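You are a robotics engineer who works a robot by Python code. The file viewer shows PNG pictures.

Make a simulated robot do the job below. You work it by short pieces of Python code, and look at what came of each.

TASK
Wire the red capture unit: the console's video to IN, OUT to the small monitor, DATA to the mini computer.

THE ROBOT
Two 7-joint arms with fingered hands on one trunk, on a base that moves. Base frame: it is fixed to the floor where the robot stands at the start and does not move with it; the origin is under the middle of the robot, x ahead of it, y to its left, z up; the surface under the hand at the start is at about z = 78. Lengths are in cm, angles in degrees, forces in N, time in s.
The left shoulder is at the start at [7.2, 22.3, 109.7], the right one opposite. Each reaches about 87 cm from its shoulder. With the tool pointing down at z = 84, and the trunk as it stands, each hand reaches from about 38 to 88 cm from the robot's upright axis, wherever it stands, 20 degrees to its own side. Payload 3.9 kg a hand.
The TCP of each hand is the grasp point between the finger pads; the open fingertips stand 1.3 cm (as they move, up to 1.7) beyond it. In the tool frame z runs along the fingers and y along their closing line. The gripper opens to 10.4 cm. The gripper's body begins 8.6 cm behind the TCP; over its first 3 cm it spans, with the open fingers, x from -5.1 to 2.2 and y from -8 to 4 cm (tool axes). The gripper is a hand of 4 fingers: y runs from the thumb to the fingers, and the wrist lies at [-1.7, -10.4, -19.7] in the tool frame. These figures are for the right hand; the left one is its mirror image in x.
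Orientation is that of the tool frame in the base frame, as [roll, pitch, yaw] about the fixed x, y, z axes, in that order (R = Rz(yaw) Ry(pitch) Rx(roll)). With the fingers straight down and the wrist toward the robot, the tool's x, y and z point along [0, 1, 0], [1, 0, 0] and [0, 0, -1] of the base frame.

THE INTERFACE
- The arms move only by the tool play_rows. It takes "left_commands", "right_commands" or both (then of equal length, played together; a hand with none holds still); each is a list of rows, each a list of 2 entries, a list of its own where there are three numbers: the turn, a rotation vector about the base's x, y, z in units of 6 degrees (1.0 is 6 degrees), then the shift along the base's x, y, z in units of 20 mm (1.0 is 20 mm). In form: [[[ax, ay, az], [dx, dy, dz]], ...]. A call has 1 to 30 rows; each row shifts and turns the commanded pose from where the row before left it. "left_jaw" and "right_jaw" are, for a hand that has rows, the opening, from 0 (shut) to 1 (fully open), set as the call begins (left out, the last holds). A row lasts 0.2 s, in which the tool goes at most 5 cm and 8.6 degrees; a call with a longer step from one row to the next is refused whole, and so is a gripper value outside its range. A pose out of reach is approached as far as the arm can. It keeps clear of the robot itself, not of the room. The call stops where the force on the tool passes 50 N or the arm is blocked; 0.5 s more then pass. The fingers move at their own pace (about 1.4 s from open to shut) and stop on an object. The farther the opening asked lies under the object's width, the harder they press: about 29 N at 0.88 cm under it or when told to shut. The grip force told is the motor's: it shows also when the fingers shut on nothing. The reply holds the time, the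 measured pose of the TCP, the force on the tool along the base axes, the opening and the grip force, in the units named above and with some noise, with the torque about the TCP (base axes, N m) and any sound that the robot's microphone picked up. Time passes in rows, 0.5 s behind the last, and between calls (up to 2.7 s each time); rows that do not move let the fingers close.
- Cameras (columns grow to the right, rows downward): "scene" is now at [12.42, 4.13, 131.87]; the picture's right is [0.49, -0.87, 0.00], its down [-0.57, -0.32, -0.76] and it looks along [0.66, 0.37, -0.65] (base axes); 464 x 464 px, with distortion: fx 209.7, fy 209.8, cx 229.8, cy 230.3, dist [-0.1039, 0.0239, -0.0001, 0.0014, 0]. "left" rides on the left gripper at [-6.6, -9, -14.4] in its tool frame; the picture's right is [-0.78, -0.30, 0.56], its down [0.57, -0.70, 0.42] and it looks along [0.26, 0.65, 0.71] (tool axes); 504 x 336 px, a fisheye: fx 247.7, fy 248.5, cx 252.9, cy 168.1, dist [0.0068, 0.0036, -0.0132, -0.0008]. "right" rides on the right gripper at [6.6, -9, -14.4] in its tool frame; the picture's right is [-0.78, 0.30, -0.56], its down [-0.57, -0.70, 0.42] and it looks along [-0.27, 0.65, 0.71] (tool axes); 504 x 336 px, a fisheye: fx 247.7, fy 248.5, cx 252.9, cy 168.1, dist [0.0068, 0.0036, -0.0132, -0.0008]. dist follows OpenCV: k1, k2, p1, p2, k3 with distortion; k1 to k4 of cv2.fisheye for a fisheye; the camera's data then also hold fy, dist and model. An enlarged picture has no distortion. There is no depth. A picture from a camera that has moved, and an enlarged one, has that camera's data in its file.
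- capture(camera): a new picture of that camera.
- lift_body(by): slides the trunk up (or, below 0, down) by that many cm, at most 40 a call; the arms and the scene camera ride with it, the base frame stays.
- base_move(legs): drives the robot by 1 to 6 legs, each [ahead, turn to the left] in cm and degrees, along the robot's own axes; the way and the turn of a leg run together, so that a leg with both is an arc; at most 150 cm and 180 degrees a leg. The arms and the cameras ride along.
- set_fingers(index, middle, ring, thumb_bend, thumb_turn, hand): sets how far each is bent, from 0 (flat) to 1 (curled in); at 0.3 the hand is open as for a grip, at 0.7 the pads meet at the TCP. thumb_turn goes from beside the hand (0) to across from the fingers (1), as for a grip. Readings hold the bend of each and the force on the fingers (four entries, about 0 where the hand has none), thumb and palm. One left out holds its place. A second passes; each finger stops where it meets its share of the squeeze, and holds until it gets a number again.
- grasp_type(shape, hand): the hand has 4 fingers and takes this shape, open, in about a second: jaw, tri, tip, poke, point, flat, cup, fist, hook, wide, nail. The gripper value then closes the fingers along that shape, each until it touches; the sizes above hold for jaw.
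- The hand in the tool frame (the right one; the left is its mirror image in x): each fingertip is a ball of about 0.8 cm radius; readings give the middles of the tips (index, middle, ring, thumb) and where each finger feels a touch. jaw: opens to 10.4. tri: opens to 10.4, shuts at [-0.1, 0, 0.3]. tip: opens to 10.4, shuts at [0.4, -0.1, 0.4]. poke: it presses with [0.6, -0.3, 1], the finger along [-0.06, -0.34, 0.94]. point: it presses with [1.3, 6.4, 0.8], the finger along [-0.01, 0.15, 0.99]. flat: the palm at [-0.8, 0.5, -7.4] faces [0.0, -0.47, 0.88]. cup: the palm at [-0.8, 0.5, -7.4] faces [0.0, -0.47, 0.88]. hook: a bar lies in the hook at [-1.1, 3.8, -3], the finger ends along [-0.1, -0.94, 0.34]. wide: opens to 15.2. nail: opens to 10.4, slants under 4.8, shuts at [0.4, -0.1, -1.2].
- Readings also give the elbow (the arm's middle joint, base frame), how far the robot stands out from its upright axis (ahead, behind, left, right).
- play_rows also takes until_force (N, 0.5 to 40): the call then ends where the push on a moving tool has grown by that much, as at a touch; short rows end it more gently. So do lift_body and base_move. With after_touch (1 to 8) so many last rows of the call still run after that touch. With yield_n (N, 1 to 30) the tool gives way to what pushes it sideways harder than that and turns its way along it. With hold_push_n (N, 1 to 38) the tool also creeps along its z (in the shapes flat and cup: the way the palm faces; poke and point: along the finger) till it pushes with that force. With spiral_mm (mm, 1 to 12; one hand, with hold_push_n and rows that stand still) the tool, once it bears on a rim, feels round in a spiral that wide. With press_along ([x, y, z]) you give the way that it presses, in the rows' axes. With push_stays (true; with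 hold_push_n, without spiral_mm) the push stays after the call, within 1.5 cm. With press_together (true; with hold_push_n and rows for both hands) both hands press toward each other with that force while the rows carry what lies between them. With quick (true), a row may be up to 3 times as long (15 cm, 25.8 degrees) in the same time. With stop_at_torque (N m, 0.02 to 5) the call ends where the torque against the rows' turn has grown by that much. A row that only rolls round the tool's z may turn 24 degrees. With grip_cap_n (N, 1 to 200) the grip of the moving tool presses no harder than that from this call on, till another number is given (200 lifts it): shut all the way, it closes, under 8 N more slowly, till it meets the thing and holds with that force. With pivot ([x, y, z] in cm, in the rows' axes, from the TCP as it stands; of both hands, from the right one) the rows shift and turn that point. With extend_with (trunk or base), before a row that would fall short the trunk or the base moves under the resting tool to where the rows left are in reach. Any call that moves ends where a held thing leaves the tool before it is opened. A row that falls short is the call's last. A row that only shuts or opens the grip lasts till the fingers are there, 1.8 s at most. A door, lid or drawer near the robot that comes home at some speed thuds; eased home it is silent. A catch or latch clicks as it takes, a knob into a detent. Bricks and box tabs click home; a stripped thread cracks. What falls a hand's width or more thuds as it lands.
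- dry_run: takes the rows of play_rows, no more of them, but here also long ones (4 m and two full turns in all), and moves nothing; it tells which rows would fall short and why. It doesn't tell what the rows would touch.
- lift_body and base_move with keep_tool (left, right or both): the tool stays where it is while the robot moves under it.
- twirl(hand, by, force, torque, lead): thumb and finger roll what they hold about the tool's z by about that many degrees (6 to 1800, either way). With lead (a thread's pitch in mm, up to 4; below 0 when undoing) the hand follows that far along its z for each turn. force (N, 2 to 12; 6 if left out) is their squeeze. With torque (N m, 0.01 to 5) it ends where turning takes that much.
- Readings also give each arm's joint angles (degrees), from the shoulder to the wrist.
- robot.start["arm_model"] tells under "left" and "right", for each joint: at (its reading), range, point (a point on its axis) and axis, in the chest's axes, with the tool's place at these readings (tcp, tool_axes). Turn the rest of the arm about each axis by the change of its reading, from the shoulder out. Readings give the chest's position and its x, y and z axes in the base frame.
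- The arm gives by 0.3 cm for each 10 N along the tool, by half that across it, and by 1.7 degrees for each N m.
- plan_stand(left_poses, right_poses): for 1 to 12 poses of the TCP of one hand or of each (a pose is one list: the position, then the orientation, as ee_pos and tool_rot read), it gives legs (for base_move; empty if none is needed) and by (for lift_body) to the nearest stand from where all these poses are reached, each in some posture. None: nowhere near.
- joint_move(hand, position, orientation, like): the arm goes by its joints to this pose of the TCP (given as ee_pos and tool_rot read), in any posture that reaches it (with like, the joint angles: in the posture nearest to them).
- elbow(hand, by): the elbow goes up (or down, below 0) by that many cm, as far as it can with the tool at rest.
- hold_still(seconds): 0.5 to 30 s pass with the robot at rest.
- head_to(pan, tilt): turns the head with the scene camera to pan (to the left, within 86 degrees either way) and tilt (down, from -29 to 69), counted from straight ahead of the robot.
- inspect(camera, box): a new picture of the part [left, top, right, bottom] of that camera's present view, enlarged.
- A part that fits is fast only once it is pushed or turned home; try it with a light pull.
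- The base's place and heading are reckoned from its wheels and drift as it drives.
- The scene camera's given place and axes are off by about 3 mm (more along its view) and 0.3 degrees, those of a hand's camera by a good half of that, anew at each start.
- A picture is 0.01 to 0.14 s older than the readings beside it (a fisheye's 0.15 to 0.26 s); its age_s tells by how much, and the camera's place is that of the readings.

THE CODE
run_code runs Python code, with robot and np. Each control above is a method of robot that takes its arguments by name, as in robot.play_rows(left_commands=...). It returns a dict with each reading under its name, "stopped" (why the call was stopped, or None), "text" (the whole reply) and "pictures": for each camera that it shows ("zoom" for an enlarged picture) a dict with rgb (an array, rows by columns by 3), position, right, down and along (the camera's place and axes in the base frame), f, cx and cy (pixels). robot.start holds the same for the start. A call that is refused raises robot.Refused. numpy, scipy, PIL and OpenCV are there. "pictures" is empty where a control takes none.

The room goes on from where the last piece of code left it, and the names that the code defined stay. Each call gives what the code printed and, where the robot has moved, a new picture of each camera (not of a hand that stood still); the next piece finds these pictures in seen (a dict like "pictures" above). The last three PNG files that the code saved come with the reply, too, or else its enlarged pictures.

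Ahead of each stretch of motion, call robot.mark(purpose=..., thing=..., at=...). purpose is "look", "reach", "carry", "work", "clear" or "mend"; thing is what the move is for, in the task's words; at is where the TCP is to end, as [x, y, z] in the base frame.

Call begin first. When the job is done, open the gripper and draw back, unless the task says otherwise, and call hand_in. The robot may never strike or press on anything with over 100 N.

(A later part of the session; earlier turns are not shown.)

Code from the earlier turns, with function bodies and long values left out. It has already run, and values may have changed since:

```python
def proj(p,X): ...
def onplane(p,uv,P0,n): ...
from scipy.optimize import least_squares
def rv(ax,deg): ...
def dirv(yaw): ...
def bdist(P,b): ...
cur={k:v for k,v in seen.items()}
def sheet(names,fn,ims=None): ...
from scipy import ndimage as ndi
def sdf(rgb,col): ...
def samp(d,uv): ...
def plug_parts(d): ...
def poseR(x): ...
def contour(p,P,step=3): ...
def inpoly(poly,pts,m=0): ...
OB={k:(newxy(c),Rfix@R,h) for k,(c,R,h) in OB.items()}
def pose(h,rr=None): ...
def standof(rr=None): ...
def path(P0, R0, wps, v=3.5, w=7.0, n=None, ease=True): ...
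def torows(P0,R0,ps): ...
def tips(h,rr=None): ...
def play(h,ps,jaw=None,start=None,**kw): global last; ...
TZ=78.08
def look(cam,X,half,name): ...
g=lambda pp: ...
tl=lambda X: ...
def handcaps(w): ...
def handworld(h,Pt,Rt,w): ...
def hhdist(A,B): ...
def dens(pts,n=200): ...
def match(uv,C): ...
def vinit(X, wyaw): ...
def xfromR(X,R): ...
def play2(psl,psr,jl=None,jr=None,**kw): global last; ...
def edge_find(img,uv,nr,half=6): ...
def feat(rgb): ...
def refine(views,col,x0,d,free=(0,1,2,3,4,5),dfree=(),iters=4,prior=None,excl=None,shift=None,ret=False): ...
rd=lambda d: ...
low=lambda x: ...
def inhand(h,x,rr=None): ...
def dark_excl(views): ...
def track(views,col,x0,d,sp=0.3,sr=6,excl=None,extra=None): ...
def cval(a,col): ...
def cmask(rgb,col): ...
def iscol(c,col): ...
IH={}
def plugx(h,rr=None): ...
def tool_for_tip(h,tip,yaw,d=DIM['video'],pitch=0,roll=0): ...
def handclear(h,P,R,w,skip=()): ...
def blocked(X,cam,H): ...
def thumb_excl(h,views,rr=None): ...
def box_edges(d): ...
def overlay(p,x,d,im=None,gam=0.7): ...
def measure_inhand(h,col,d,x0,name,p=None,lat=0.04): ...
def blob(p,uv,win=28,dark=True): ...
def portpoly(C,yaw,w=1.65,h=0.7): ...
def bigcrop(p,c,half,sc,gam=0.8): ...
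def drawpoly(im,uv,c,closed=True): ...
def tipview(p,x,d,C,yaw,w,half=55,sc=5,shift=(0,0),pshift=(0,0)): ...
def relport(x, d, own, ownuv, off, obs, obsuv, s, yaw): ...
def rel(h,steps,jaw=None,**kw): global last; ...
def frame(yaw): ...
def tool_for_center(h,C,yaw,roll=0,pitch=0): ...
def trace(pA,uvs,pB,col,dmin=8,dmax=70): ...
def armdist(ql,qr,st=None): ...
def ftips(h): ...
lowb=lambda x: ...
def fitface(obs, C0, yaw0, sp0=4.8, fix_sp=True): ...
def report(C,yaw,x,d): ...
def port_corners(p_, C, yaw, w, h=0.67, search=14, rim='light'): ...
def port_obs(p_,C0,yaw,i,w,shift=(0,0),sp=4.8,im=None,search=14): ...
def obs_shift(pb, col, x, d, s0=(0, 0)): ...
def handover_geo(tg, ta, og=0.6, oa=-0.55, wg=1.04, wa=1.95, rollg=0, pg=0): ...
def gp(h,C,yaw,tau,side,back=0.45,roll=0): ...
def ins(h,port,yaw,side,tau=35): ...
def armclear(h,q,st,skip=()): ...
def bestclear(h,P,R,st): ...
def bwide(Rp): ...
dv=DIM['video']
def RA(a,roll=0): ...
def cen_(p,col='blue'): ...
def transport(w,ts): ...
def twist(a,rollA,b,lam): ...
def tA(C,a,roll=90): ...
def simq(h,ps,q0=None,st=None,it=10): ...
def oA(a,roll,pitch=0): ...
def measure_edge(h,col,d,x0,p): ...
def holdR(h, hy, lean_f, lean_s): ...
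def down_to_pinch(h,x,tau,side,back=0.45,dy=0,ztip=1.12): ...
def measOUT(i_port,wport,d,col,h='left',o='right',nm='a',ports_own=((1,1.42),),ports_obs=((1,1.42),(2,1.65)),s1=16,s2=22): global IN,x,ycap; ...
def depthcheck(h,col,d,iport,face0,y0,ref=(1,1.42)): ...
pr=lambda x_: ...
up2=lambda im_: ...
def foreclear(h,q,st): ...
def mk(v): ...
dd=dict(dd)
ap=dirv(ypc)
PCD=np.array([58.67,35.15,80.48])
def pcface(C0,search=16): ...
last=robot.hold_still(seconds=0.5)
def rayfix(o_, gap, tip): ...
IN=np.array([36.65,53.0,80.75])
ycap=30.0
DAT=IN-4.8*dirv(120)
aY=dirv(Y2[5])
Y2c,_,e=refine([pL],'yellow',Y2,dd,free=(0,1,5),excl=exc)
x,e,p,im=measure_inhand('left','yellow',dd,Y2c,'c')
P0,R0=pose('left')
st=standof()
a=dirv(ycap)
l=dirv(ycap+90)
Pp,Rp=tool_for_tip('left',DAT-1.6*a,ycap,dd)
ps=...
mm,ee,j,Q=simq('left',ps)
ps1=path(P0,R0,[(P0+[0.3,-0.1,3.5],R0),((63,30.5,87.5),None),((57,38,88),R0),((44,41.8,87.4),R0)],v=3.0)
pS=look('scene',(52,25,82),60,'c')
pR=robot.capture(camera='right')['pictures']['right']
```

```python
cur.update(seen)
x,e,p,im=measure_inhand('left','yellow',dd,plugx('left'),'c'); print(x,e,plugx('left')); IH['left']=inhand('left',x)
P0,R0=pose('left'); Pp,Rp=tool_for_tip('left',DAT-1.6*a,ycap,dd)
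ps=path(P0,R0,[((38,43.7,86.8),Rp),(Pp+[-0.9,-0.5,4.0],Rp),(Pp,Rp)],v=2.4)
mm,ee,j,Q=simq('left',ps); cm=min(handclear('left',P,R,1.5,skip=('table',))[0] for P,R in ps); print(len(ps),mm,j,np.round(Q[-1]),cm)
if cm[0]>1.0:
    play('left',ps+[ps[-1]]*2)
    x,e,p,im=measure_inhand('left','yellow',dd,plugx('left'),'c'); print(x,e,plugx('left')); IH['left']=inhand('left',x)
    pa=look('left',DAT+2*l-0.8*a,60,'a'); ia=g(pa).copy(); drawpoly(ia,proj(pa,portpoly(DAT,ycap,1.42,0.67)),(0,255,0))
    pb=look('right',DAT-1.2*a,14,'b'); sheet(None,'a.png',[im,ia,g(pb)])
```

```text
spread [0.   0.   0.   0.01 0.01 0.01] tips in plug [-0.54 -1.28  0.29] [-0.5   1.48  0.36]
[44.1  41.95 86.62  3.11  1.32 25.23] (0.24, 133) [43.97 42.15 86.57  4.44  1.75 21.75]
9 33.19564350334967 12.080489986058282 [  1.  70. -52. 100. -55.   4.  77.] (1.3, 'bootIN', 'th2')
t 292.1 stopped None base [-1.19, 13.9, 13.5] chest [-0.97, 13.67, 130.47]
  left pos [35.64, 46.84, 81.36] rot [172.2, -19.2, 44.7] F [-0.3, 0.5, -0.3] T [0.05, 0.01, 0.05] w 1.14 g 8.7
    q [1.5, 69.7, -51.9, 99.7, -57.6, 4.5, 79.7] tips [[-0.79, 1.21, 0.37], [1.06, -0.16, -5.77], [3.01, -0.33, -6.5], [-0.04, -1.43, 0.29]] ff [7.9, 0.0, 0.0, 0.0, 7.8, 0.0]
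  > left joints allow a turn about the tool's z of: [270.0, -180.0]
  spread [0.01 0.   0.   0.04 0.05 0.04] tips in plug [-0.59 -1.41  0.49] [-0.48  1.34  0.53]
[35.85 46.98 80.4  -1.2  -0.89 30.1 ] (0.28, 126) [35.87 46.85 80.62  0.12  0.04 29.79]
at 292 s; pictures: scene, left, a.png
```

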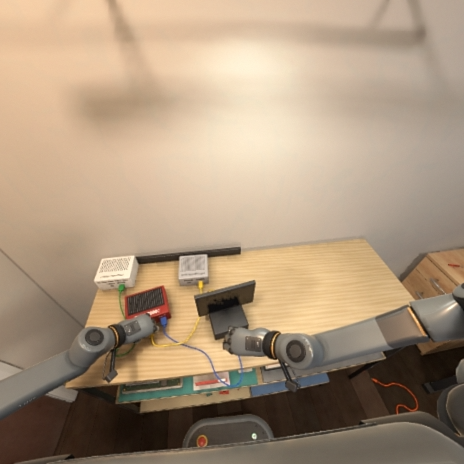

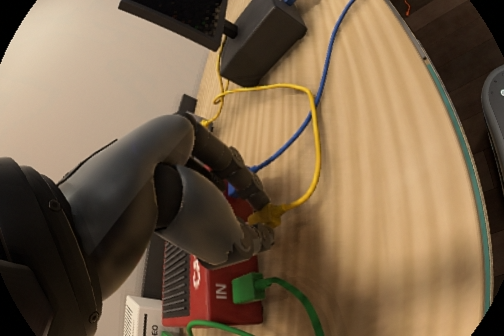

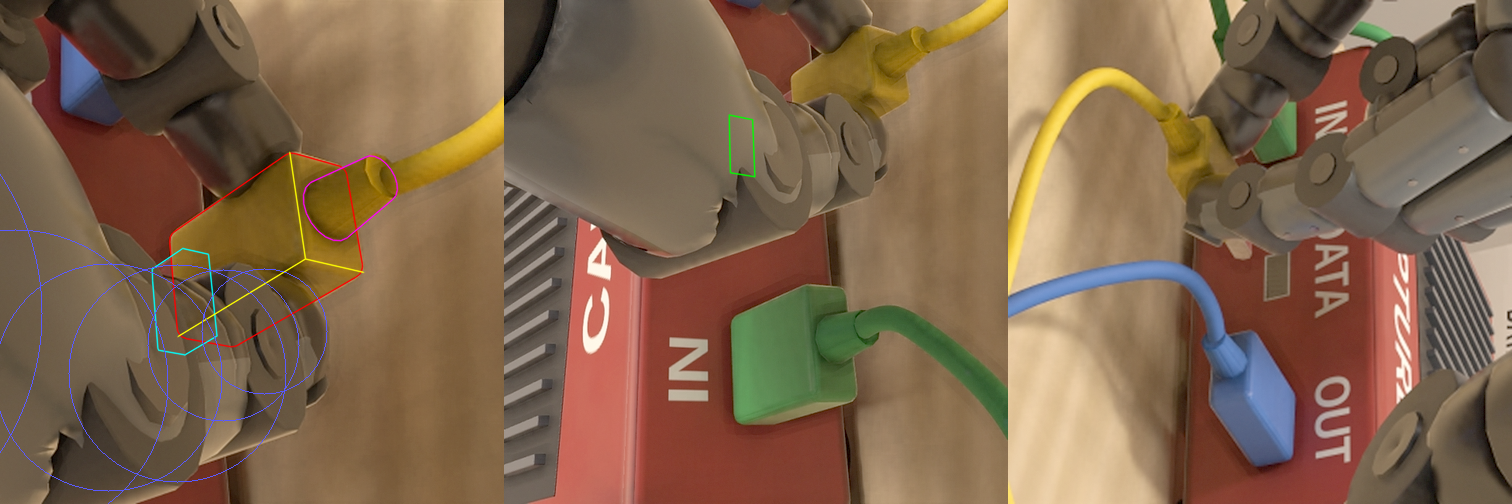

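```python
cur.update(seen)
def capface(show_=True):
    pg=look('left',IN-1.4*a,34,'a'); x0=np.r_[IN-1.4*a,0,0,30]
    xg,eg=track([pg],'green',x0,dv,sp=0.4,sr=6); Cg_=xg[:3]+poseR(xg)[:,0]*1.4; print(' green',xg,eg,'IN',Cg_)
    return Cg_,pg,xg
INg,pg,xg=capface(); Cown=INg-4.8*l; print('own only:'); report(Cown,ycap,x,dd)
pb=look('right',DAT-1.5*a,9,'b'); ib=overlay(pb,x,dd); oR=port_obs(pb,DAT,ycap,0,1.42,im=ib,search=25)
sheet(None,'a.png',[overlay(pg,xg,dv),g(pb),ib])
```

```text
green [36.04 52.39 80.26 -1.64 -4.42 30.16] (0.76, 252) IN [37.25 53.09 80.37]
own only:
port-tip (ahead,left,up) [ 1.99 -0.21 -0.06] plug roll,pitch,yaw-port -1.20138368410539 -0.8858664462381172 0.09523963866894292
 port 0 score 21.2 moved [ 0.  -7.8]
at 292 s; pictures: a.png
```

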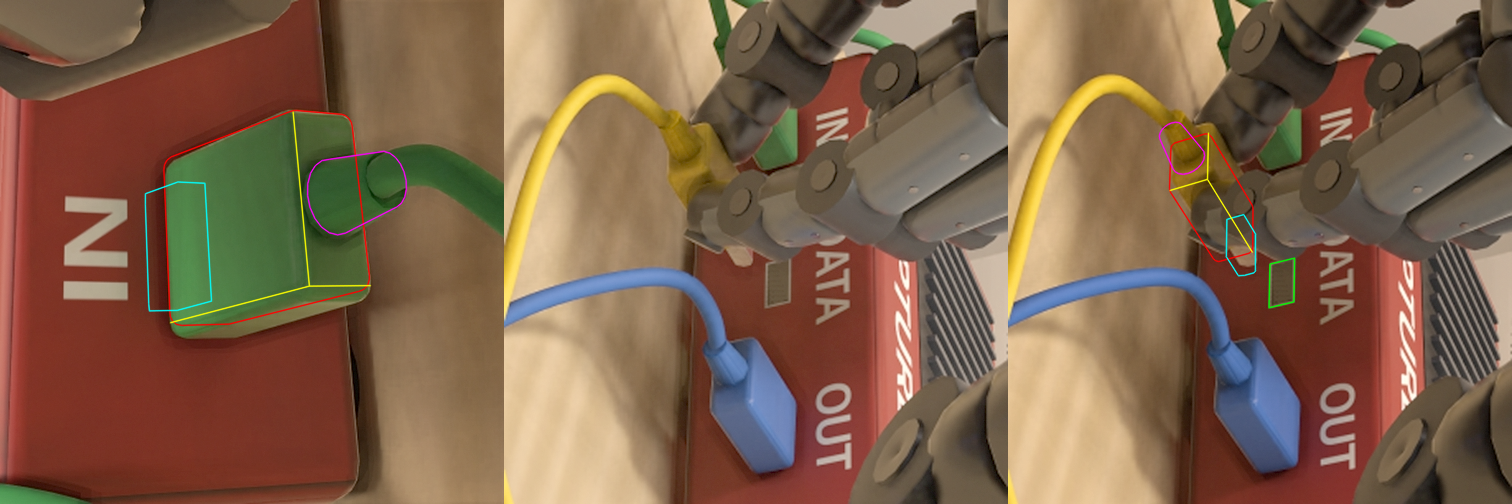

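```python
rgb=ndi.gaussian_filter(np.array(pg['rgb'],float),(1,1,0))
for nm,uv in (('side',(270,315)),('side2',(215,330)),('top',(240,230)),('red',(250,380)),('redshadow',(200,345)),('table',(430,300)),('tableshadow',(375,270))):
    c_=rgb[uv[1],uv[0]]; s_=c_.sum()+30; print(nm,c_.round(),((c_[1]-c_[0])/s_).round(3),((c_[1]-c_[2])/s_).round(3))
_cval0=cval
def cval(a_,col):
    if col=='green2':
        R_,G_,B_=a_[...,0],a_[...,1],a_[...,2]; return (G_-R_)/(R_+G_+B_+30)+0.06
    return _cval0(a_,col)
xg,eg=track([pg],'green2',np.r_[IN-1.4*a,0,0,30],dv,sp=0.4,sr=6); INg=xg[:3]+poseR(xg)[:,0]*1.4; print(xg,eg,INg); report(INg-4.8*l,ycap,x,dd)
def yshift(pb,x):
    # 2D shift of the side camera's picture against the yellow plug's model, from the plug's rear outline and boot
    D=sdf(pb['rgb'],'yellow'); R=poseR(x); parts=[q@R.T+x[:3] for q in plug_parts(dd)]; U_=[]
    C_=[contour(pb,q,2) for q in parts]
    for k in (0,1):
        i,j,t,poly=C_[k]; Pw=parts[k][i]*(1-t)[:,None]+parts[k][j]*t[:,None]; uv=proj(pb,Pw); loc=(Pw-x[:3])@R
        ok=(loc[:,0]<-0.9)&(loc[:,0]>-2.2)&~inpoly(C_[1-k][3],uv,1); U_.append(uv[ok])
    uv=np.vstack(U_); gs=[(np.minimum(np.abs(samp(D,uv+[i,j])),2.5).mean(),i,j) for i in np.arange(-16,16.1,0.5) for j in np.arange(-20,20.1,0.5)]; b=min(gs); return np.array(b[1:]),round(b[0],2)
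sft,q_=yshift(pb,x); print(sft,q_)
def joint(INg,pg,oR,sft):
    cam=pg['position']; dr=(INg-cam)/np.linalg.norm(INg-cam); uvp=np.mean([o[1] for o in oR],0)-sft
    def res(C):
        e_=C+4.8*l-INg; al=e_@dr; return np.r_[(e_-al*dr)/0.04,al/0.25,(proj(pb,C)-uvp)/1.5]
    s=least_squares(res,INg-4.8*l); print('joint',s.x,s.fun.round(1)); return s.x
Cj=joint(INg,pg,oR,sft); o_=report(Cj,ycap,x,dd)
raw,imv=tipview(pb,x,dd,Cj,ycap,1.42,half=110,sc=2.3,shift=sft,pshift=sft)
sheet(None,'a.png',[overlay(pg,xg,dv),raw,imv])
```

```text
side [88. 83. 42.] -0.02 0.167
side2 [70. 65. 32.] -0.026 0.17
top [45. 80. 35.] 0.186 0.236
red [88. 26. 17.] -0.388 0.056
redshadow [56. 12.  7.] -0.415 0.047
table [96. 67. 41.] -0.126 0.109
tableshadow [62. 40. 24.] -0.137 0.105
[35.16 52.17 80.88 -1.16  0.64 30.49] (0.24, 283) [36.37 52.88 80.87]
port-tip (ahead,left,up) [1.12 0.05 0.43] plug roll,pitch,yaw-port -1.20138368410539 -0.8858664462381172 0.09523963866894292
[  3.  -10.5] 0.4
joint [39.09 48.83 80.66] [ 0.1 -0.2  0.1  1.6 -0.  -0.3]
port-tip (ahead,left,up) [ 1.45 -0.02  0.23] plug roll,pitch,yaw-port -1.20138368410539 -0.8858664462381172 0.09523963866894292
at 292 s; pictures: a.png
```

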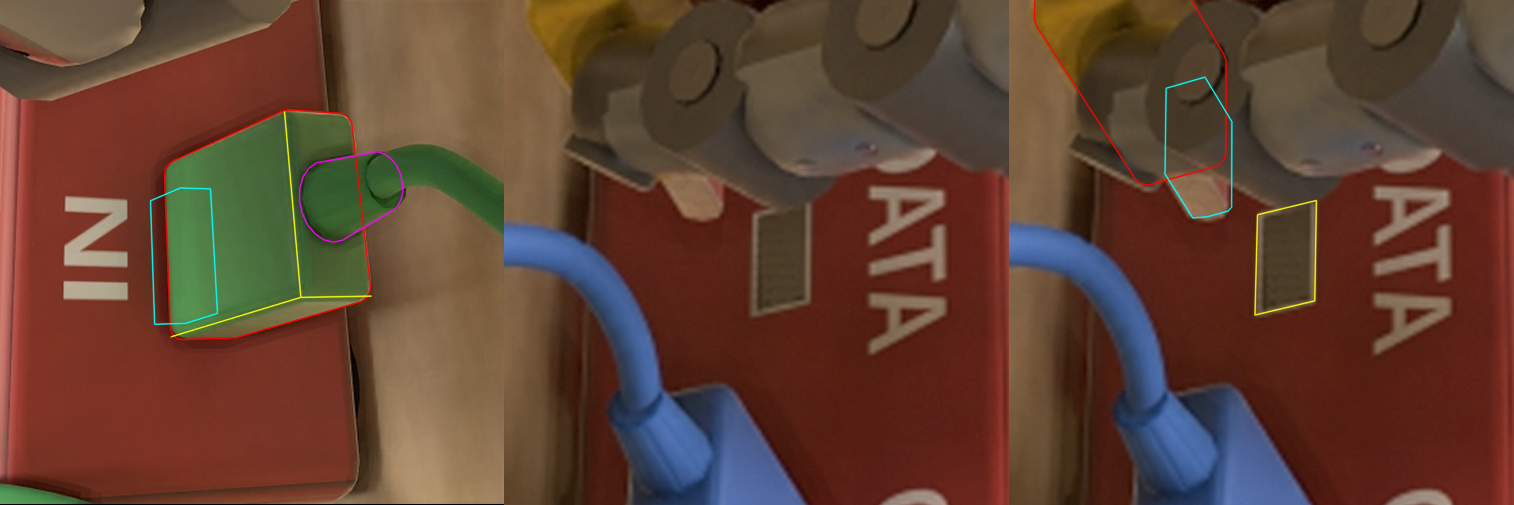

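```python
d_=rel('left',[0.3*a+[0,0,0.12],0.4*a+[0,0,0.13]-0.02*l,0.25*a,[0,0,0],[0,0,0]]); print(frame(ycap)@d_)
x,e,p,im=measure_inhand('left','yellow',dd,plugx('left'),'c'); print(x,e,plugx('left')); IH['left']=inhand('left',x)
def capmeas():
    global pb,pg,oR,sft,xg
    pg=look('left',IN-1.4*a,36,'a'); xg,eg=track([pg],'green2',np.r_[IN-1.4*a,0,0,30],dv,sp=0.4,sr=6); INg=xg[:3]+poseR(xg)[:,0]*1.4; print(eg,'own only',end=' '); report(INg-4.8*l,ycap,x,dd)
    pb=look('right',DAT-1.5*a,9,'b'); sft,q_=yshift(pb,x); print(sft,q_); return INg
oR0=oR; INg=capmeas(); Cj=joint(INg,pg,oR0,sft); o_=report(Cj,ycap,x,dd)
raw,imv=tipview(pb,x,dd,Cj,ycap,1.42,half=110,sc=2.3,shift=sft,pshift=sft)
sheet(None,'a.png',[overlay(pg,xg,dv),raw,imv])
```

```text
t 293.2 stopped None base [-1.19, 13.9, 13.5] chest [-0.98, 13.67, 130.47]
  left pos [36.59, 47.27, 81.78] rot [172.2, -19.3, 44.7] F [0.5, 0.1, -0.2] T [0.02, 0.0, 0.02] w 1.14 g 7.8
    q [3.4, 69.9, -52.6, 98.9, -57.1, 5.1, 80.3] tips [[-0.79, 1.21, 0.37], [1.06, -0.16, -5.77], [3.01, -0.33, -6.5], [-0.04, -1.43, 0.29]] ff [7.9, 0.1, 0.0, 0.1, 7.7, 0.0]
  > left joints allow a turn about the tool's z of: [270.0, -190.0]
[ 1.04 -0.1   0.42]
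  spread [0.   0.   0.   0.02 0.01 0.01] tips in plug [-0.33 -1.56  0.51] [-0.22  1.18  0.53]
[36.5  47.42 80.8  -0.81 -0.97 30.16] (0.3, 127) [36.8  47.41 80.82 -1.18 -0.98 30.09]
(0.23, 284) own only port-tip (ahead,left,up) [0.17 0.01 0.11] plug roll,pitch,yaw-port -0.8071533065631531 -0.9688627367660635 0.1573194337331678
[ 2. -3.] 0.29
joint [38.88 48.74 80.77] [ 0.1 -0.2  0.1  1.4 -0.1 -0.3]
port-tip (ahead,left,up) [ 0.44 -0.05 -0.07] plug roll,pitch,yaw-port -0.8071533065631531 -0.9688627367660635 0.1573194337331678
at 293 s; pictures: scene, left, a.png
```

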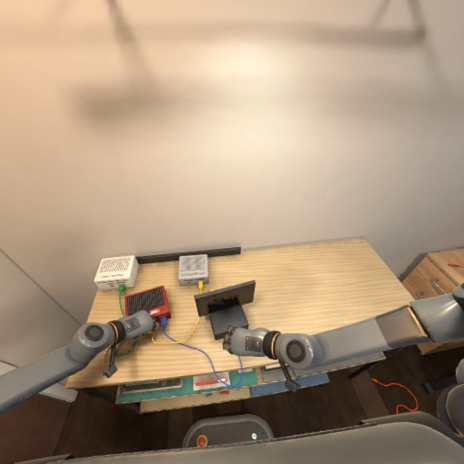

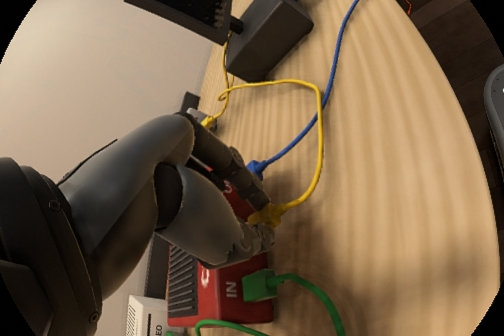

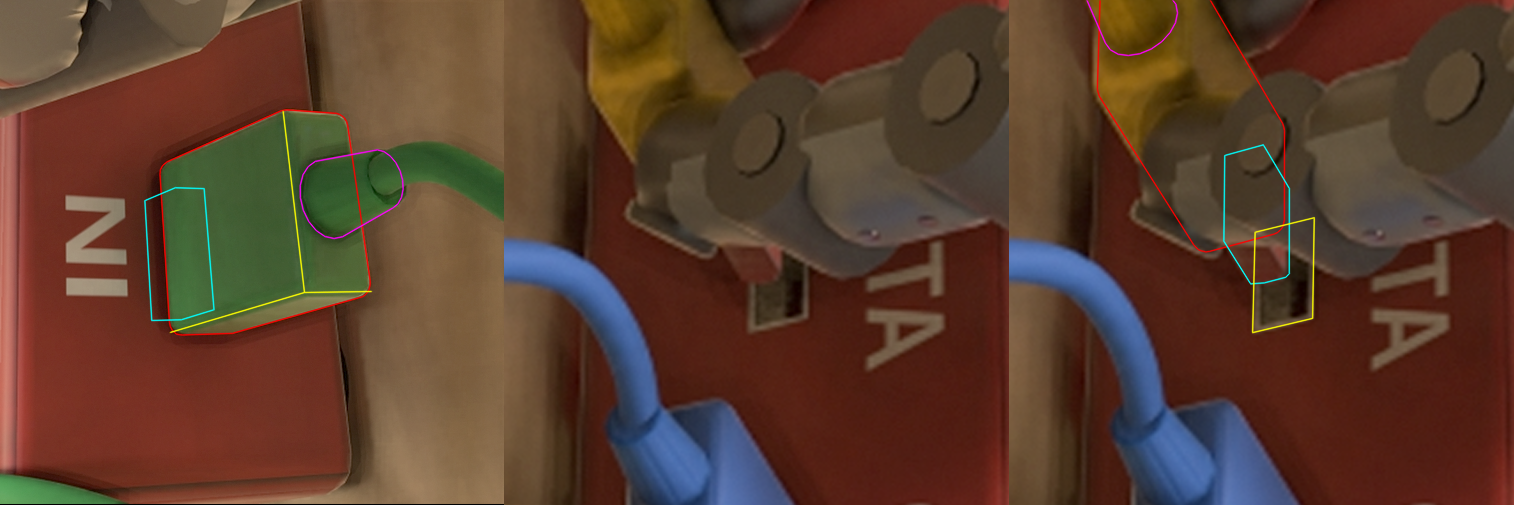

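```python
cur.update(seen); INg0=INg
robot.mark(purpose='work',thing='push the yellow plug into DATA of the capture unit',at=(pose('left')[0]+1.3*a).tolist())
d_=rel('left',[0.16*a-0.04*l]+[0.16*a]*8+[[0,0,0]],until_force=6); print(frame(ycap)@d_, frame(ycap)@np.array(last['left_force']),last['left_touch'])
x,e,p,im=measure_inhand('left','yellow',dd,plugx('left'),'c'); print(x,e); IH['left']=inhand('left',x)
INg=capmeas(); Cj=joint(INg,pg,oR0,sft); o_=report(Cj,ycap,x,dd)
raw,imv=tipview(pb,x,dd,Cj,ycap,1.42,half=110,sc=2.3,shift=sft,pshift=sft)
sheet(None,'a.png',[im,raw,imv])
```

```text
t 295.3 stopped stopped in row 8 (left hand): the force on the tool changed by as much as was asked; the commanded pose now lies on the row's line, as far along as the tool got base [-1.19, 13.9, 13.5] chest [-0.9, 13.66, 130.38]
  left pos [36.94, 47.54, 81.66] rot [172.4, -18.8, 44.5] F [-2.0, 0.0, 0.1] T [0.01, 0.01, -0.01] w 1.07 g 17.6
    q [4.4, 69.6, -52.9, 97.8, -56.6, 6.1, 80.3] tips [[-0.77, 1.17, 0.35], [1.06, -0.16, -5.77], [3.01, -0.33, -6.5], [0.21, -1.46, 0.25]] ff [16.4, 0.0, 0.0, 0.0, 16.7, 0.0]
  > left joints allow a turn about the tool's z of: [270.0, -190.0]
  > stopped in row 8 (left hand): the force on the tool changed by as much as was asked; the commanded pose now lies on the row's line, as far along as the tool got
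[ 0.44  0.06 -0.12] [-1.73  1.    0.1 ] [[-0.71, 0.55, 0.32], None, None, [0.0, -0.83, 0.24]]
  spread [0.   0.   0.   0.03 0.03 0.02] tips in plug [-0.2  -1.48  0.32] [-0.23  1.32  0.42]
[36.92 47.65 80.9  -0.57  0.52 22.83] (0.31, 134)
(0.23, 302) own only port-tip (ahead,left,up) [-0.3   0.28  0.13] plug roll,pitch,yaw-port -0.5667087706459624 0.5213329962807322 -7.165549114588025
[2.  9.5] 0.62
joint [38.56 48.62 80.96] [-1.  -0.1 -1.4 -0.1  1.6  0.6]
port-tip (ahead,left,up) [-0.36  0.3   0.09] plug roll,pitch,yaw-port -0.5667087706459624 0.5213329962807322 -7.165549114588025
at 295 s; pictures: scene, left, a.png
```

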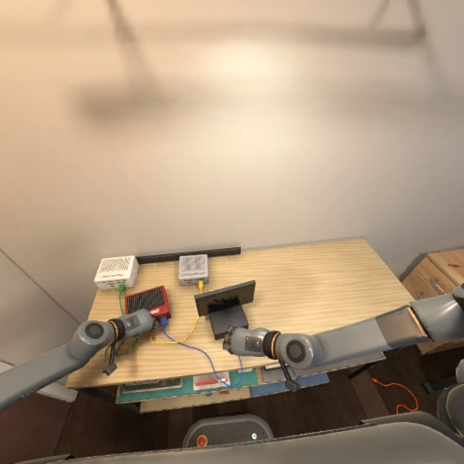

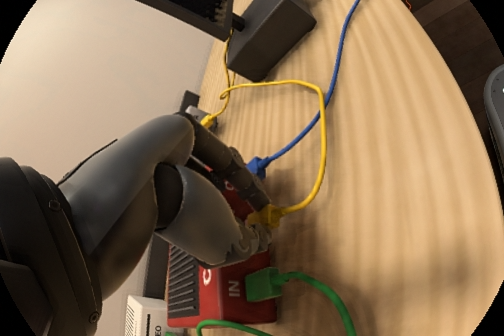

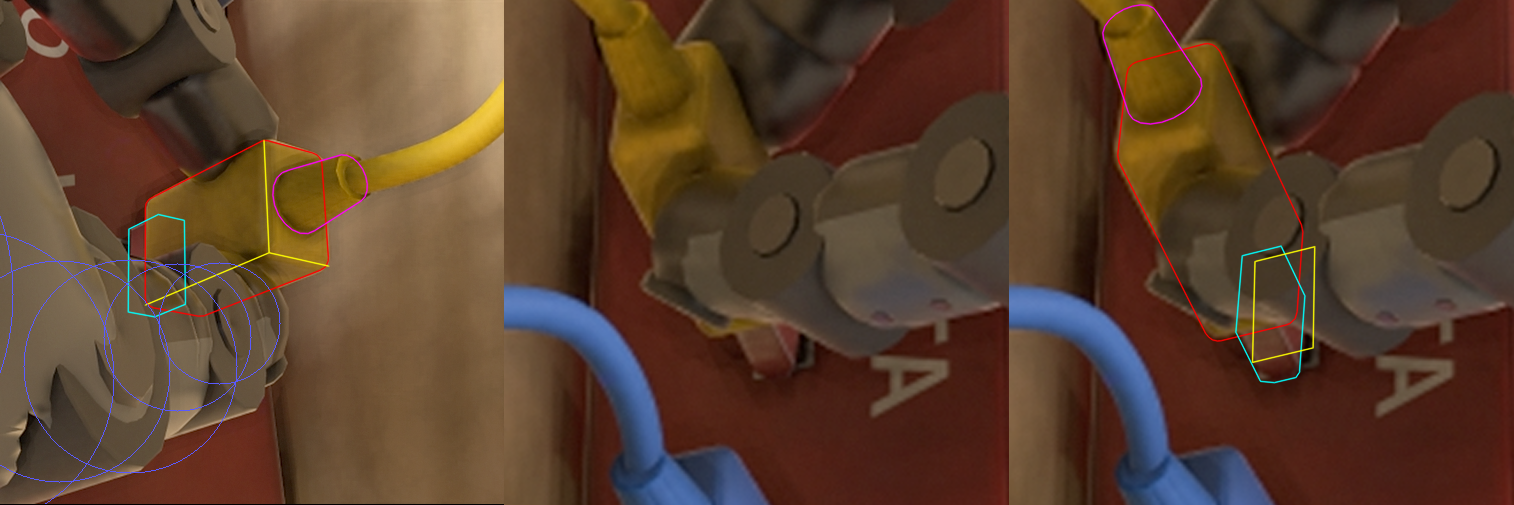

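```python
cur.update(seen)
P0,R0=pose('left'); tipP=x[:3]+poseR(x)[:,0]*(dd['L']/2+dd['sl']); Rr=rv([0,0,1],4.5)
P1=P0-0.45*a; P2=tipP+Rr@(P0-tipP)-0.45*a+0.27*l+[0,0,0.08]
play('left',[(P1,R0),(P2,Rr@R0),(P2,Rr@R0),(P2,Rr@R0)])
x,e,p,im=measure_inhand('left','yellow',dd,plugx('left'),'c'); print(x,e); IH['left']=inhand('left',x)
def portR():
    # the port in the side camera, from its right-hand corners, which stay in view
    return oR0
INg=capmeas(); print(np.abs(pb['position']-oR0[0][0]['position']).max(),proj(pb,DAT),proj(oR0[0][0],DAT))
Cj=joint(INg,pg,oR0,sft); o_=report(Cj,ycap,x,dd)
raw,imv=tipview(pb,x,dd,Cj,ycap,1.42,half=110,sc=2.3,shift=sft,pshift=sft)
sheet(None,'a.png',[im,raw,imv])
```

```text
t 296.1 stopped None base [-1.18, 13.9, 13.5] chest [-0.92, 13.64, 130.48]
  left pos [36.65, 47.37, 81.72] rot [172.2, -19.1, 49.3] F [-0.3, 0.5, 0.2] T [0.04, 0.01, 0.02] w 1.04 g 7.7
    q [7.1, 72.1, -58.5, 100.5, -56.0, -1.5, 84.9] tips [[-0.85, 1.18, 0.41], [1.06, -0.16, -5.77], [3.01, -0.33, -6.5], [0.04, -1.54, 0.34]] ff [8.0, 0.0, 0.0, 0.1, 7.9, 0.1]
  > left joints allow a turn about the tool's z of: [280.0, -200.0]
  spread [0.   0.   0.   0.03 0.02 0.01] tips in plug [-0.48 -1.54  0.27] [-0.49  1.32  0.31]
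[36.76 47.6  80.93 -0.6  -0.51 30.11] (0.34, 129)
(0.25, 275) own only port-tip (ahead,left,up) [-0.14  0.11  0.08] plug roll,pitch,yaw-port -0.6046266527010477 -0.5065242985262286 0.10785776301242578
[4.  4.5] 0.4
0.0799999999999983 [273.72 289.95] [273.38 290.12]
joint [38.75 48.86 80.79] [-1.  -0.3 -1.5  1.2  1.7  0.3]
port-tip (ahead,left,up) [ 0.08  0.09 -0.16] plug roll,pitch,yaw-port -0.6046266527010477 -0.5065242985262286 0.10785776301242578
at 296 s; pictures: scene, left, a.png
```

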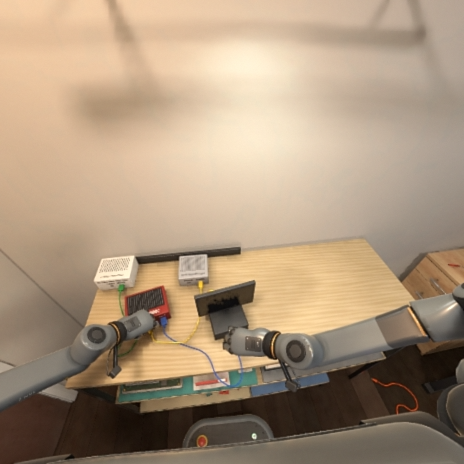

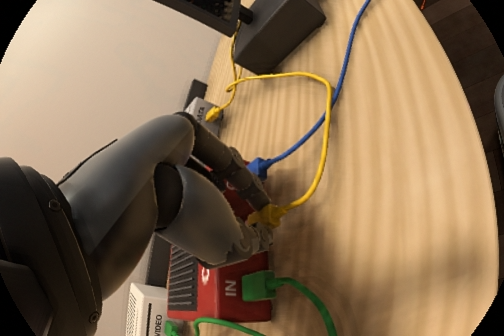

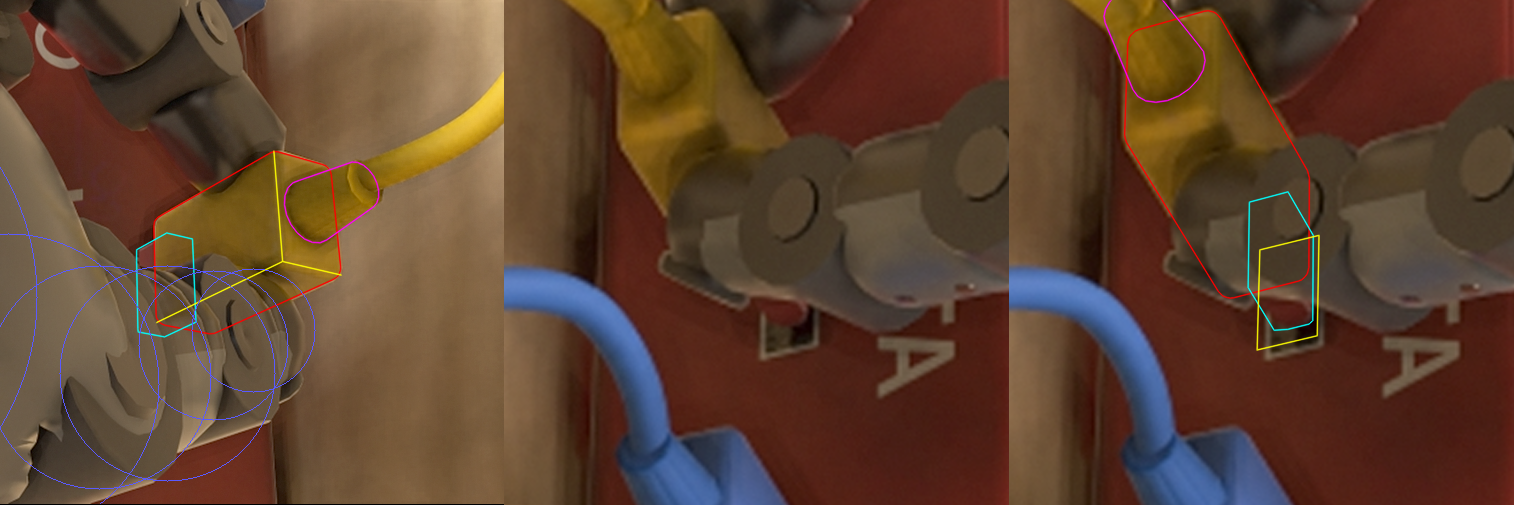

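```python
cur.update(seen)
d_=rel('left',[0.04*a+0.09*l+[0,0,-0.02]]+[0.15*a]*7+[[0,0,0]],until_force=5,grip_cap_n=8); print(frame(ycap)@d_, frame(ycap)@np.array(last['left_force']),last['left_touch'])
x,e,p,im=measure_inhand('left','yellow',dd,plugx('left'),'c'); print(x,e); IH['left']=inhand('left',x)
INg=capmeas(); Cj=joint(INg,pg,oR0,sft); o_=report(Cj,ycap,x,dd)
raw,imv=tipview(pb,x,dd,Cj,ycap,1.42,half=110,sc=2.3,shift=sft,pshift=sft)
sheet(None,'a.png',[im,raw,imv])
```

```text
t 298.5 stopped stopped in row 9 (left hand): the force on the tool changed by as much as was asked; the commanded pose now lies on the row's line, as far along as the tool got base [-1.18, 13.9, 13.5] chest [-1.08, 13.64, 130.51]
  left pos [37.4, 47.72, 81.85] rot [172.1, -19.2, 49.3] F [-0.5, -1.0, 0.2] T [-0.04, 0.01, 0.01] w 1.17 g 7.7
    q [7.9, 71.4, -58.3, 99.3, -55.5, -0.5, 84.5] tips [[-0.76, 1.08, 0.36], [1.07, -0.3, -5.63], [3.02, -0.52, -6.37], [0.09, -1.44, 0.19]] ff [6.6, 0.0, 0.0, 0.0, 6.7, 0.0]
  > left joints allow a turn about the tool's z of: [280.0, -200.0]
  > stopped in row 9 (left hand): the force on the tool changed by as much as was asked; the commanded pose now lies on the row's line, as far along as the tool got
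[ 0.82 -0.07  0.13] [-0.93 -0.62  0.2 ] [[-0.68, 0.7, 0.4], None, None, [-0.12, -0.84, 0.3]]
  spread [0.   0.   0.   0.02 0.01 0.  ] tips in plug [-0.1  -1.35  0.71] [0.14 1.31 0.71]
[37.1  47.67 80.75  2.51  0.9  35.64] (0.27, 152)
(0.23, 283) own only port-tip (ahead,left,up) [-0.36 -0.2   0.24] plug roll,pitch,yaw-port 2.5104505222285356 0.895006793972069 5.635071897649034
[ 6.5 -5.5] 0.37
joint [38.94 48.73 80.69] [-1.2 -0.3 -1.7  1.3  1.9  0.4]
port-tip (ahead,left,up) [-0.14 -0.23 -0.02] plug roll,pitch,yaw-port 2.5104505222285356 0.895006793972069 5.635071897649034
at 298 s; pictures: scene, left, a.png
```

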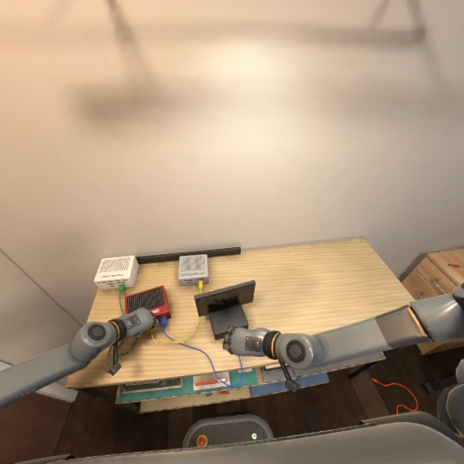

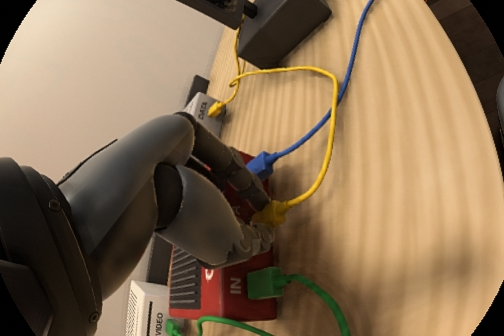

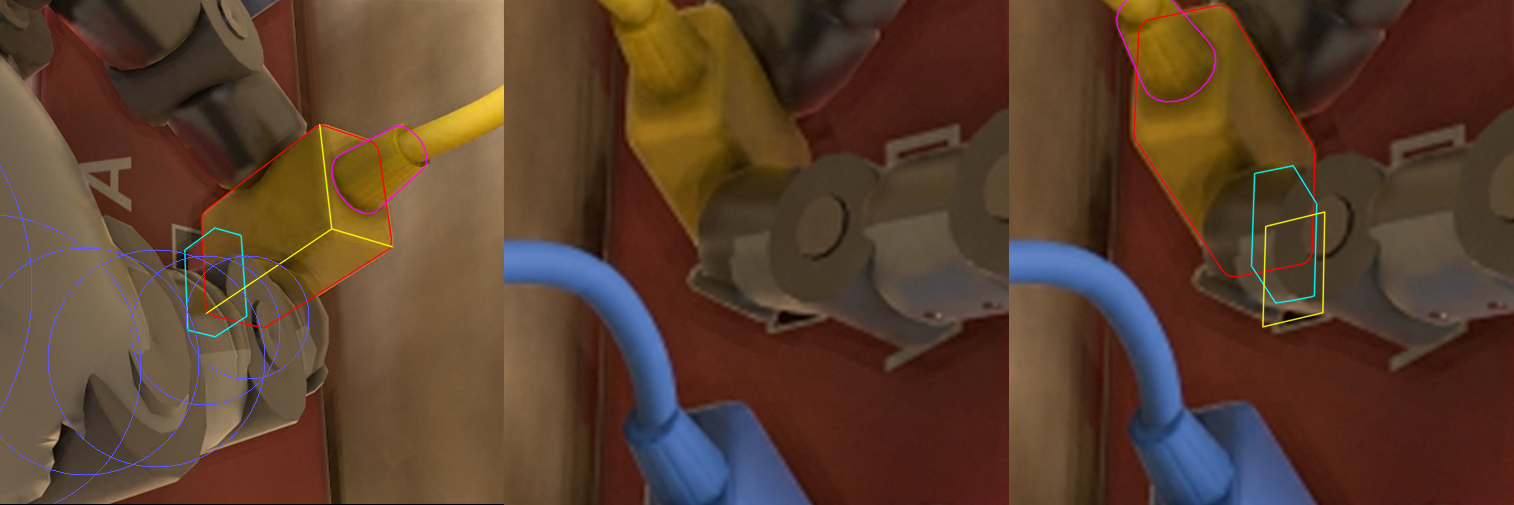

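```python
cur.update(seen)
tipP=x[:3]+poseR(x)[:,0]*(dd['L']/2+dd['sl'])
pz=look('left',tipP-0.5*l,11,'d'); iz=overlay(pz,x,dd); drawpoly(iz,proj(pz,portpoly(Cj,ycap,1.42,0.67)),(0,255,0))
gg=(255*(np.array(pz['rgb'])/255.)**0.45).astype(np.uint8)
sheet(None,'a.png',[gg,iz])
```

```text
at 298 s; pictures: a.png
```

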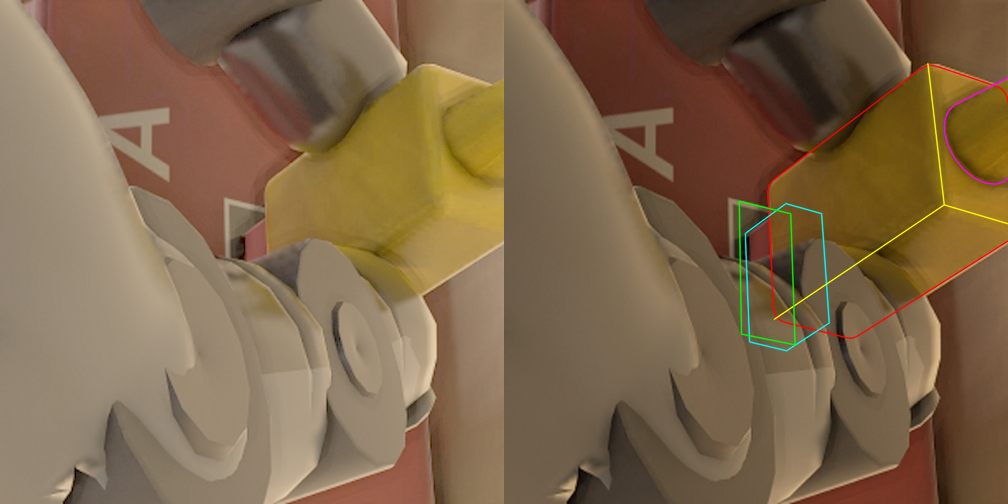

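```python
def cornerfix(pz,uv,shell_shift,x,gap):
    tipP=x[:3]+poseR(x)[:,0]*(dd['L']/2+dd['sl']); X=onplane(pz,np.array(uv)-shell_shift,tipP+gap*a,a); C=X+0.71*l-[0,0,0.335]; return frame(ycap)@(C-tipP)
for gap in (0.1,0,-0.1,-0.2): print(gap,cornerfix(pz,(224,197),np.array([3,4]),x,gap))
```

```text
0.1 [ 0.1  -0.39 -0.02]
0 [ 0.   -0.34  0.05]
-0.1 [-0.1  -0.29  0.12]
-0.2 [-0.2  -0.24  0.19]
at 298 s; pictures: none, as the robot has not moved
```

```python
P0,R0=pose('left'); Rr=rv([0,0,1],-4.0)
P1=P0-0.25*a; P2=tipP+Rr@(P0-tipP)-0.25*a-0.31*l+[0,0,0.06]
play('left',[(P1,R0),(P2,Rr@R0),(P2,Rr@R0),(P2,Rr@R0)])
x,e,p,im=measure_inhand('left','yellow',dd,plugx('left'),'c'); print(x,e); IH['left']=inhand('left',x)
tipP=x[:3]+poseR(x)[:,0]*(dd['L']/2+dd['sl'])
pz=look('left',tipP-0.5*l,11,'d'); iz=overlay(pz,x,dd); gg=(255*(np.array(pz['rgb'])/255.)**0.45).astype(np.uint8)
INg=capmeas(); Cj=joint(INg,pg,oR0,sft); o_=report(Cj,ycap,x,dd)
raw,imv=tipview(pb,x,dd,Cj,ycap,1.42,half=110,sc=2.3,shift=sft,pshift=sft)
sheet(None,'a.png',[gg,iz]); sheet(None,'b.png',[raw,imv])
```

```text
t 299.3 stopped None base [-1.19, 13.9, 13.5] chest [-1.03, 13.68, 130.51]
  left pos [37.17, 47.48, 81.82] rot [172.2, -19.1, 45.3] F [0.7, 0.0, 0.4] T [-0.04, 0.0, 0.0] w 1.09 g 3.4
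    q [5.1, 69.9, -53.8, 98.2, -56.3, 4.8, 80.9] tips [[-0.73, 1.13, 0.46], [1.12, -0.31, -5.43], [2.98, -0.54, -6.1], [-0.05, -1.47, 0.32]] ff [3.0, 0.0, 0.1, 0.0, 3.1, 0.0]
  > left joints allow a turn about the tool's z of: [270.0, -190.0]
  spread [0.   0.   0.   0.02 0.   0.01] tips in plug [-0.16 -1.2   0.55] [-0.    1.48  0.52]
[37.07 47.33 80.77  1.06 -0.36 33.24] (0.27, 147)
(0.23, 290) own only port-tip (ahead,left,up) [-0.13  0.12  0.26] plug roll,pitch,yaw-port 1.0605410689920018 -0.36075641260614866 3.2364925774402167
[ 3.  -7.5] 0.28
joint [39.02 48.7  80.78] [-1.2 -0.3 -1.7  1.4  1.9  0.4]
port-tip (ahead,left,up) [ 0.1   0.08 -0.01] plug roll,pitch,yaw-port 1.0605410689920018 -0.36075641260614866 3.2364925774402167
at 299 s; pictures: scene, left, a.png, b.png
```

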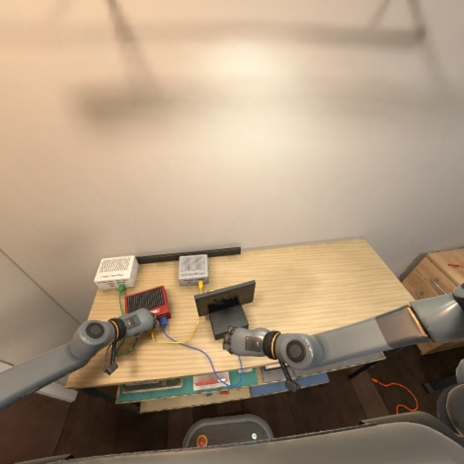

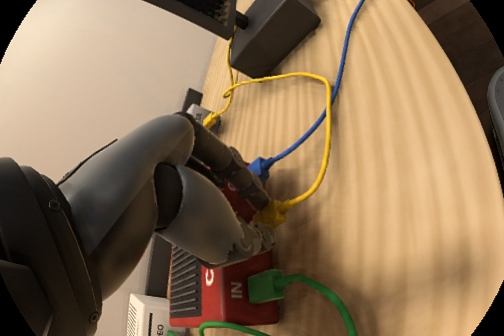

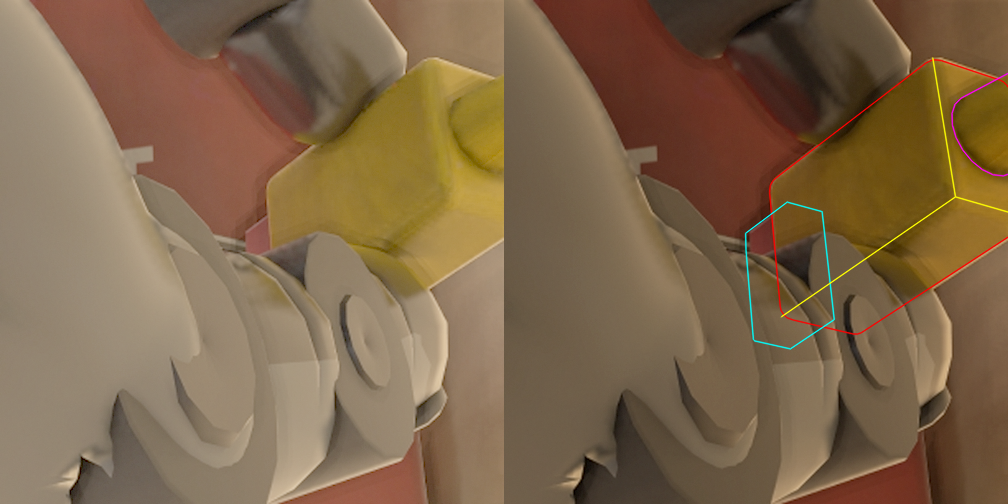

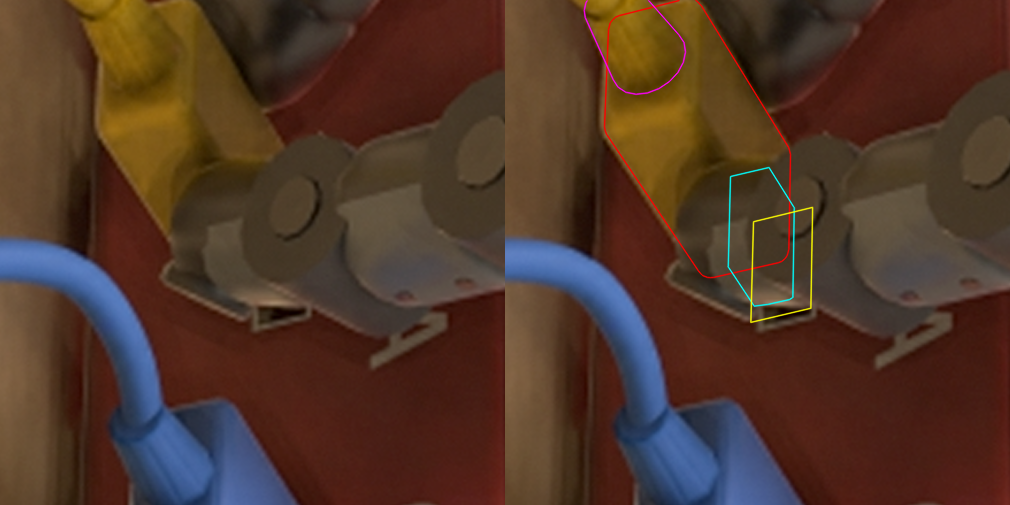

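```python
cur.update(seen)
for uv in ((213,234),(207,232)):
    for gap in (0.3,0.2,0.1): print(uv,cornerfix(pz,uv,np.array([4,-1]),x,gap))
im_,f_,inv=bigcrop(pz,np.array([235,238]),45,5.5,gam=0.5); sheet(None,'a.png',[im_])
```

```text
(213, 234) [ 0.3  -0.02 -0.  ]
(213, 234) [0.2  0.03 0.07]
(213, 234) [0.1  0.09 0.14]
(207, 232) [ 0.3  -0.03  0.07]
(207, 232) [0.2  0.03 0.14]
(207, 232) [0.1  0.08 0.21]
at 299 s; pictures: a.png
```

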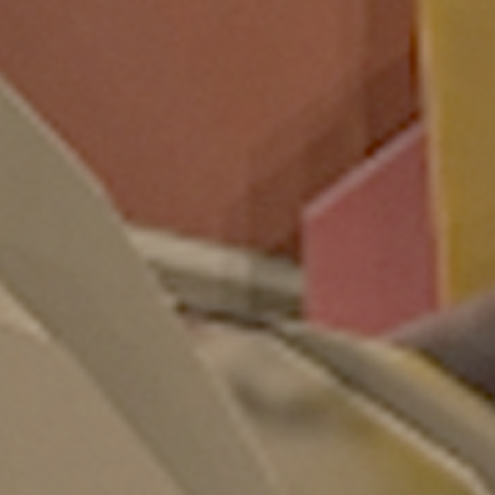

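```python
d_=rel('left',[0.03*l+[0,0,0.1]]+[0.14*a]*5+[[0,0,0]]*2,until_force=3.5); print(frame(ycap)@d_, frame(ycap)@np.array(last['left_force']),last['left_touch'])
x,e,p,im=measure_inhand('left','yellow',dd,plugx('left'),'c'); print(x,e); IH['left']=inhand('left',x)
tipP=x[:3]+poseR(x)[:,0]*(dd['L']/2+dd['sl'])
pz=look('left',tipP-0.5*l,11,'d'); iz=overlay(pz,x,dd); gg=(255*(np.array(pz['rgb'])/255.)**0.45).astype(np.uint8)
INg=capmeas(); Cj=joint(INg,pg,oR0,sft); o_=report(Cj,ycap,x,dd)
raw,imv=tipview(pb,x,dd,Cj,ycap,1.42,half=110,sc=2.3,shift=sft,pshift=sft)
sheet(None,'a.png',[gg,iz]); sheet(None,'b.png',[raw,imv])
```

```text
t 301.5 stopped stopped in row 8 (left hand): the force on the tool changed by as much as was asked; the commanded pose now lies on the row's line, as far along as the tool got base [-1.19, 13.9, 13.5] chest [-1.07, 13.66, 130.5]
  left pos [37.58, 47.85, 81.9] rot [172.2, -19.1, 45.4] F [-2.9, -0.4, 0.1] T [-0.02, 0.05, 0.05] w 1.26 g 7.9
    q [5.8, 69.9, -53.8, 97.6, -56.0, 5.4, 81.0] tips [[-0.85, 1.13, 0.36], [1.09, -0.3, -5.62], [3.03, -0.42, -6.42], [0.19, -1.47, 0.19]] ff [6.6, 0.0, 0.1, 0.1, 7.3, 0.0]
  > left joints allow a turn about the tool's z of: [270.0, -190.0]
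  > stopped in row 8 (left hand): the force on the tool changed by as much as was asked; the commanded pose now lies on the row's line, as far along as the tool got
[0.54 0.12 0.08] [-2.71  1.1   0.1 ] [[-0.74, 0.68, 0.27], None, None, [-0.16, -0.83, 0.25]]
  spread [0.   0.   0.   0.03 0.01 0.01] tips in plug [-0.01 -1.28  0.43] [0.37 1.5  0.43]
[37.19 47.6  81.09  4.24  5.16 31.59] (0.3, 144)
(0.23, 306) own only port-tip (ahead,left,up) [-0.47  0.    0.1 ] plug roll,pitch,yaw-port 4.236560833947892 5.162727015372084 1.5878749435195054
[ 5.5 -1. ] 0.38
joint [38.8  48.6  80.81] [-1.3 -0.2 -1.7  0.7  1.9  0.6]
port-tip (ahead,left,up) [-0.38 -0.01 -0.08] plug roll,pitch,yaw-port 4.236560833947892 5.162727015372084 1.5878749435195054
at 302 s; pictures: scene, left, a.png, b.png
```

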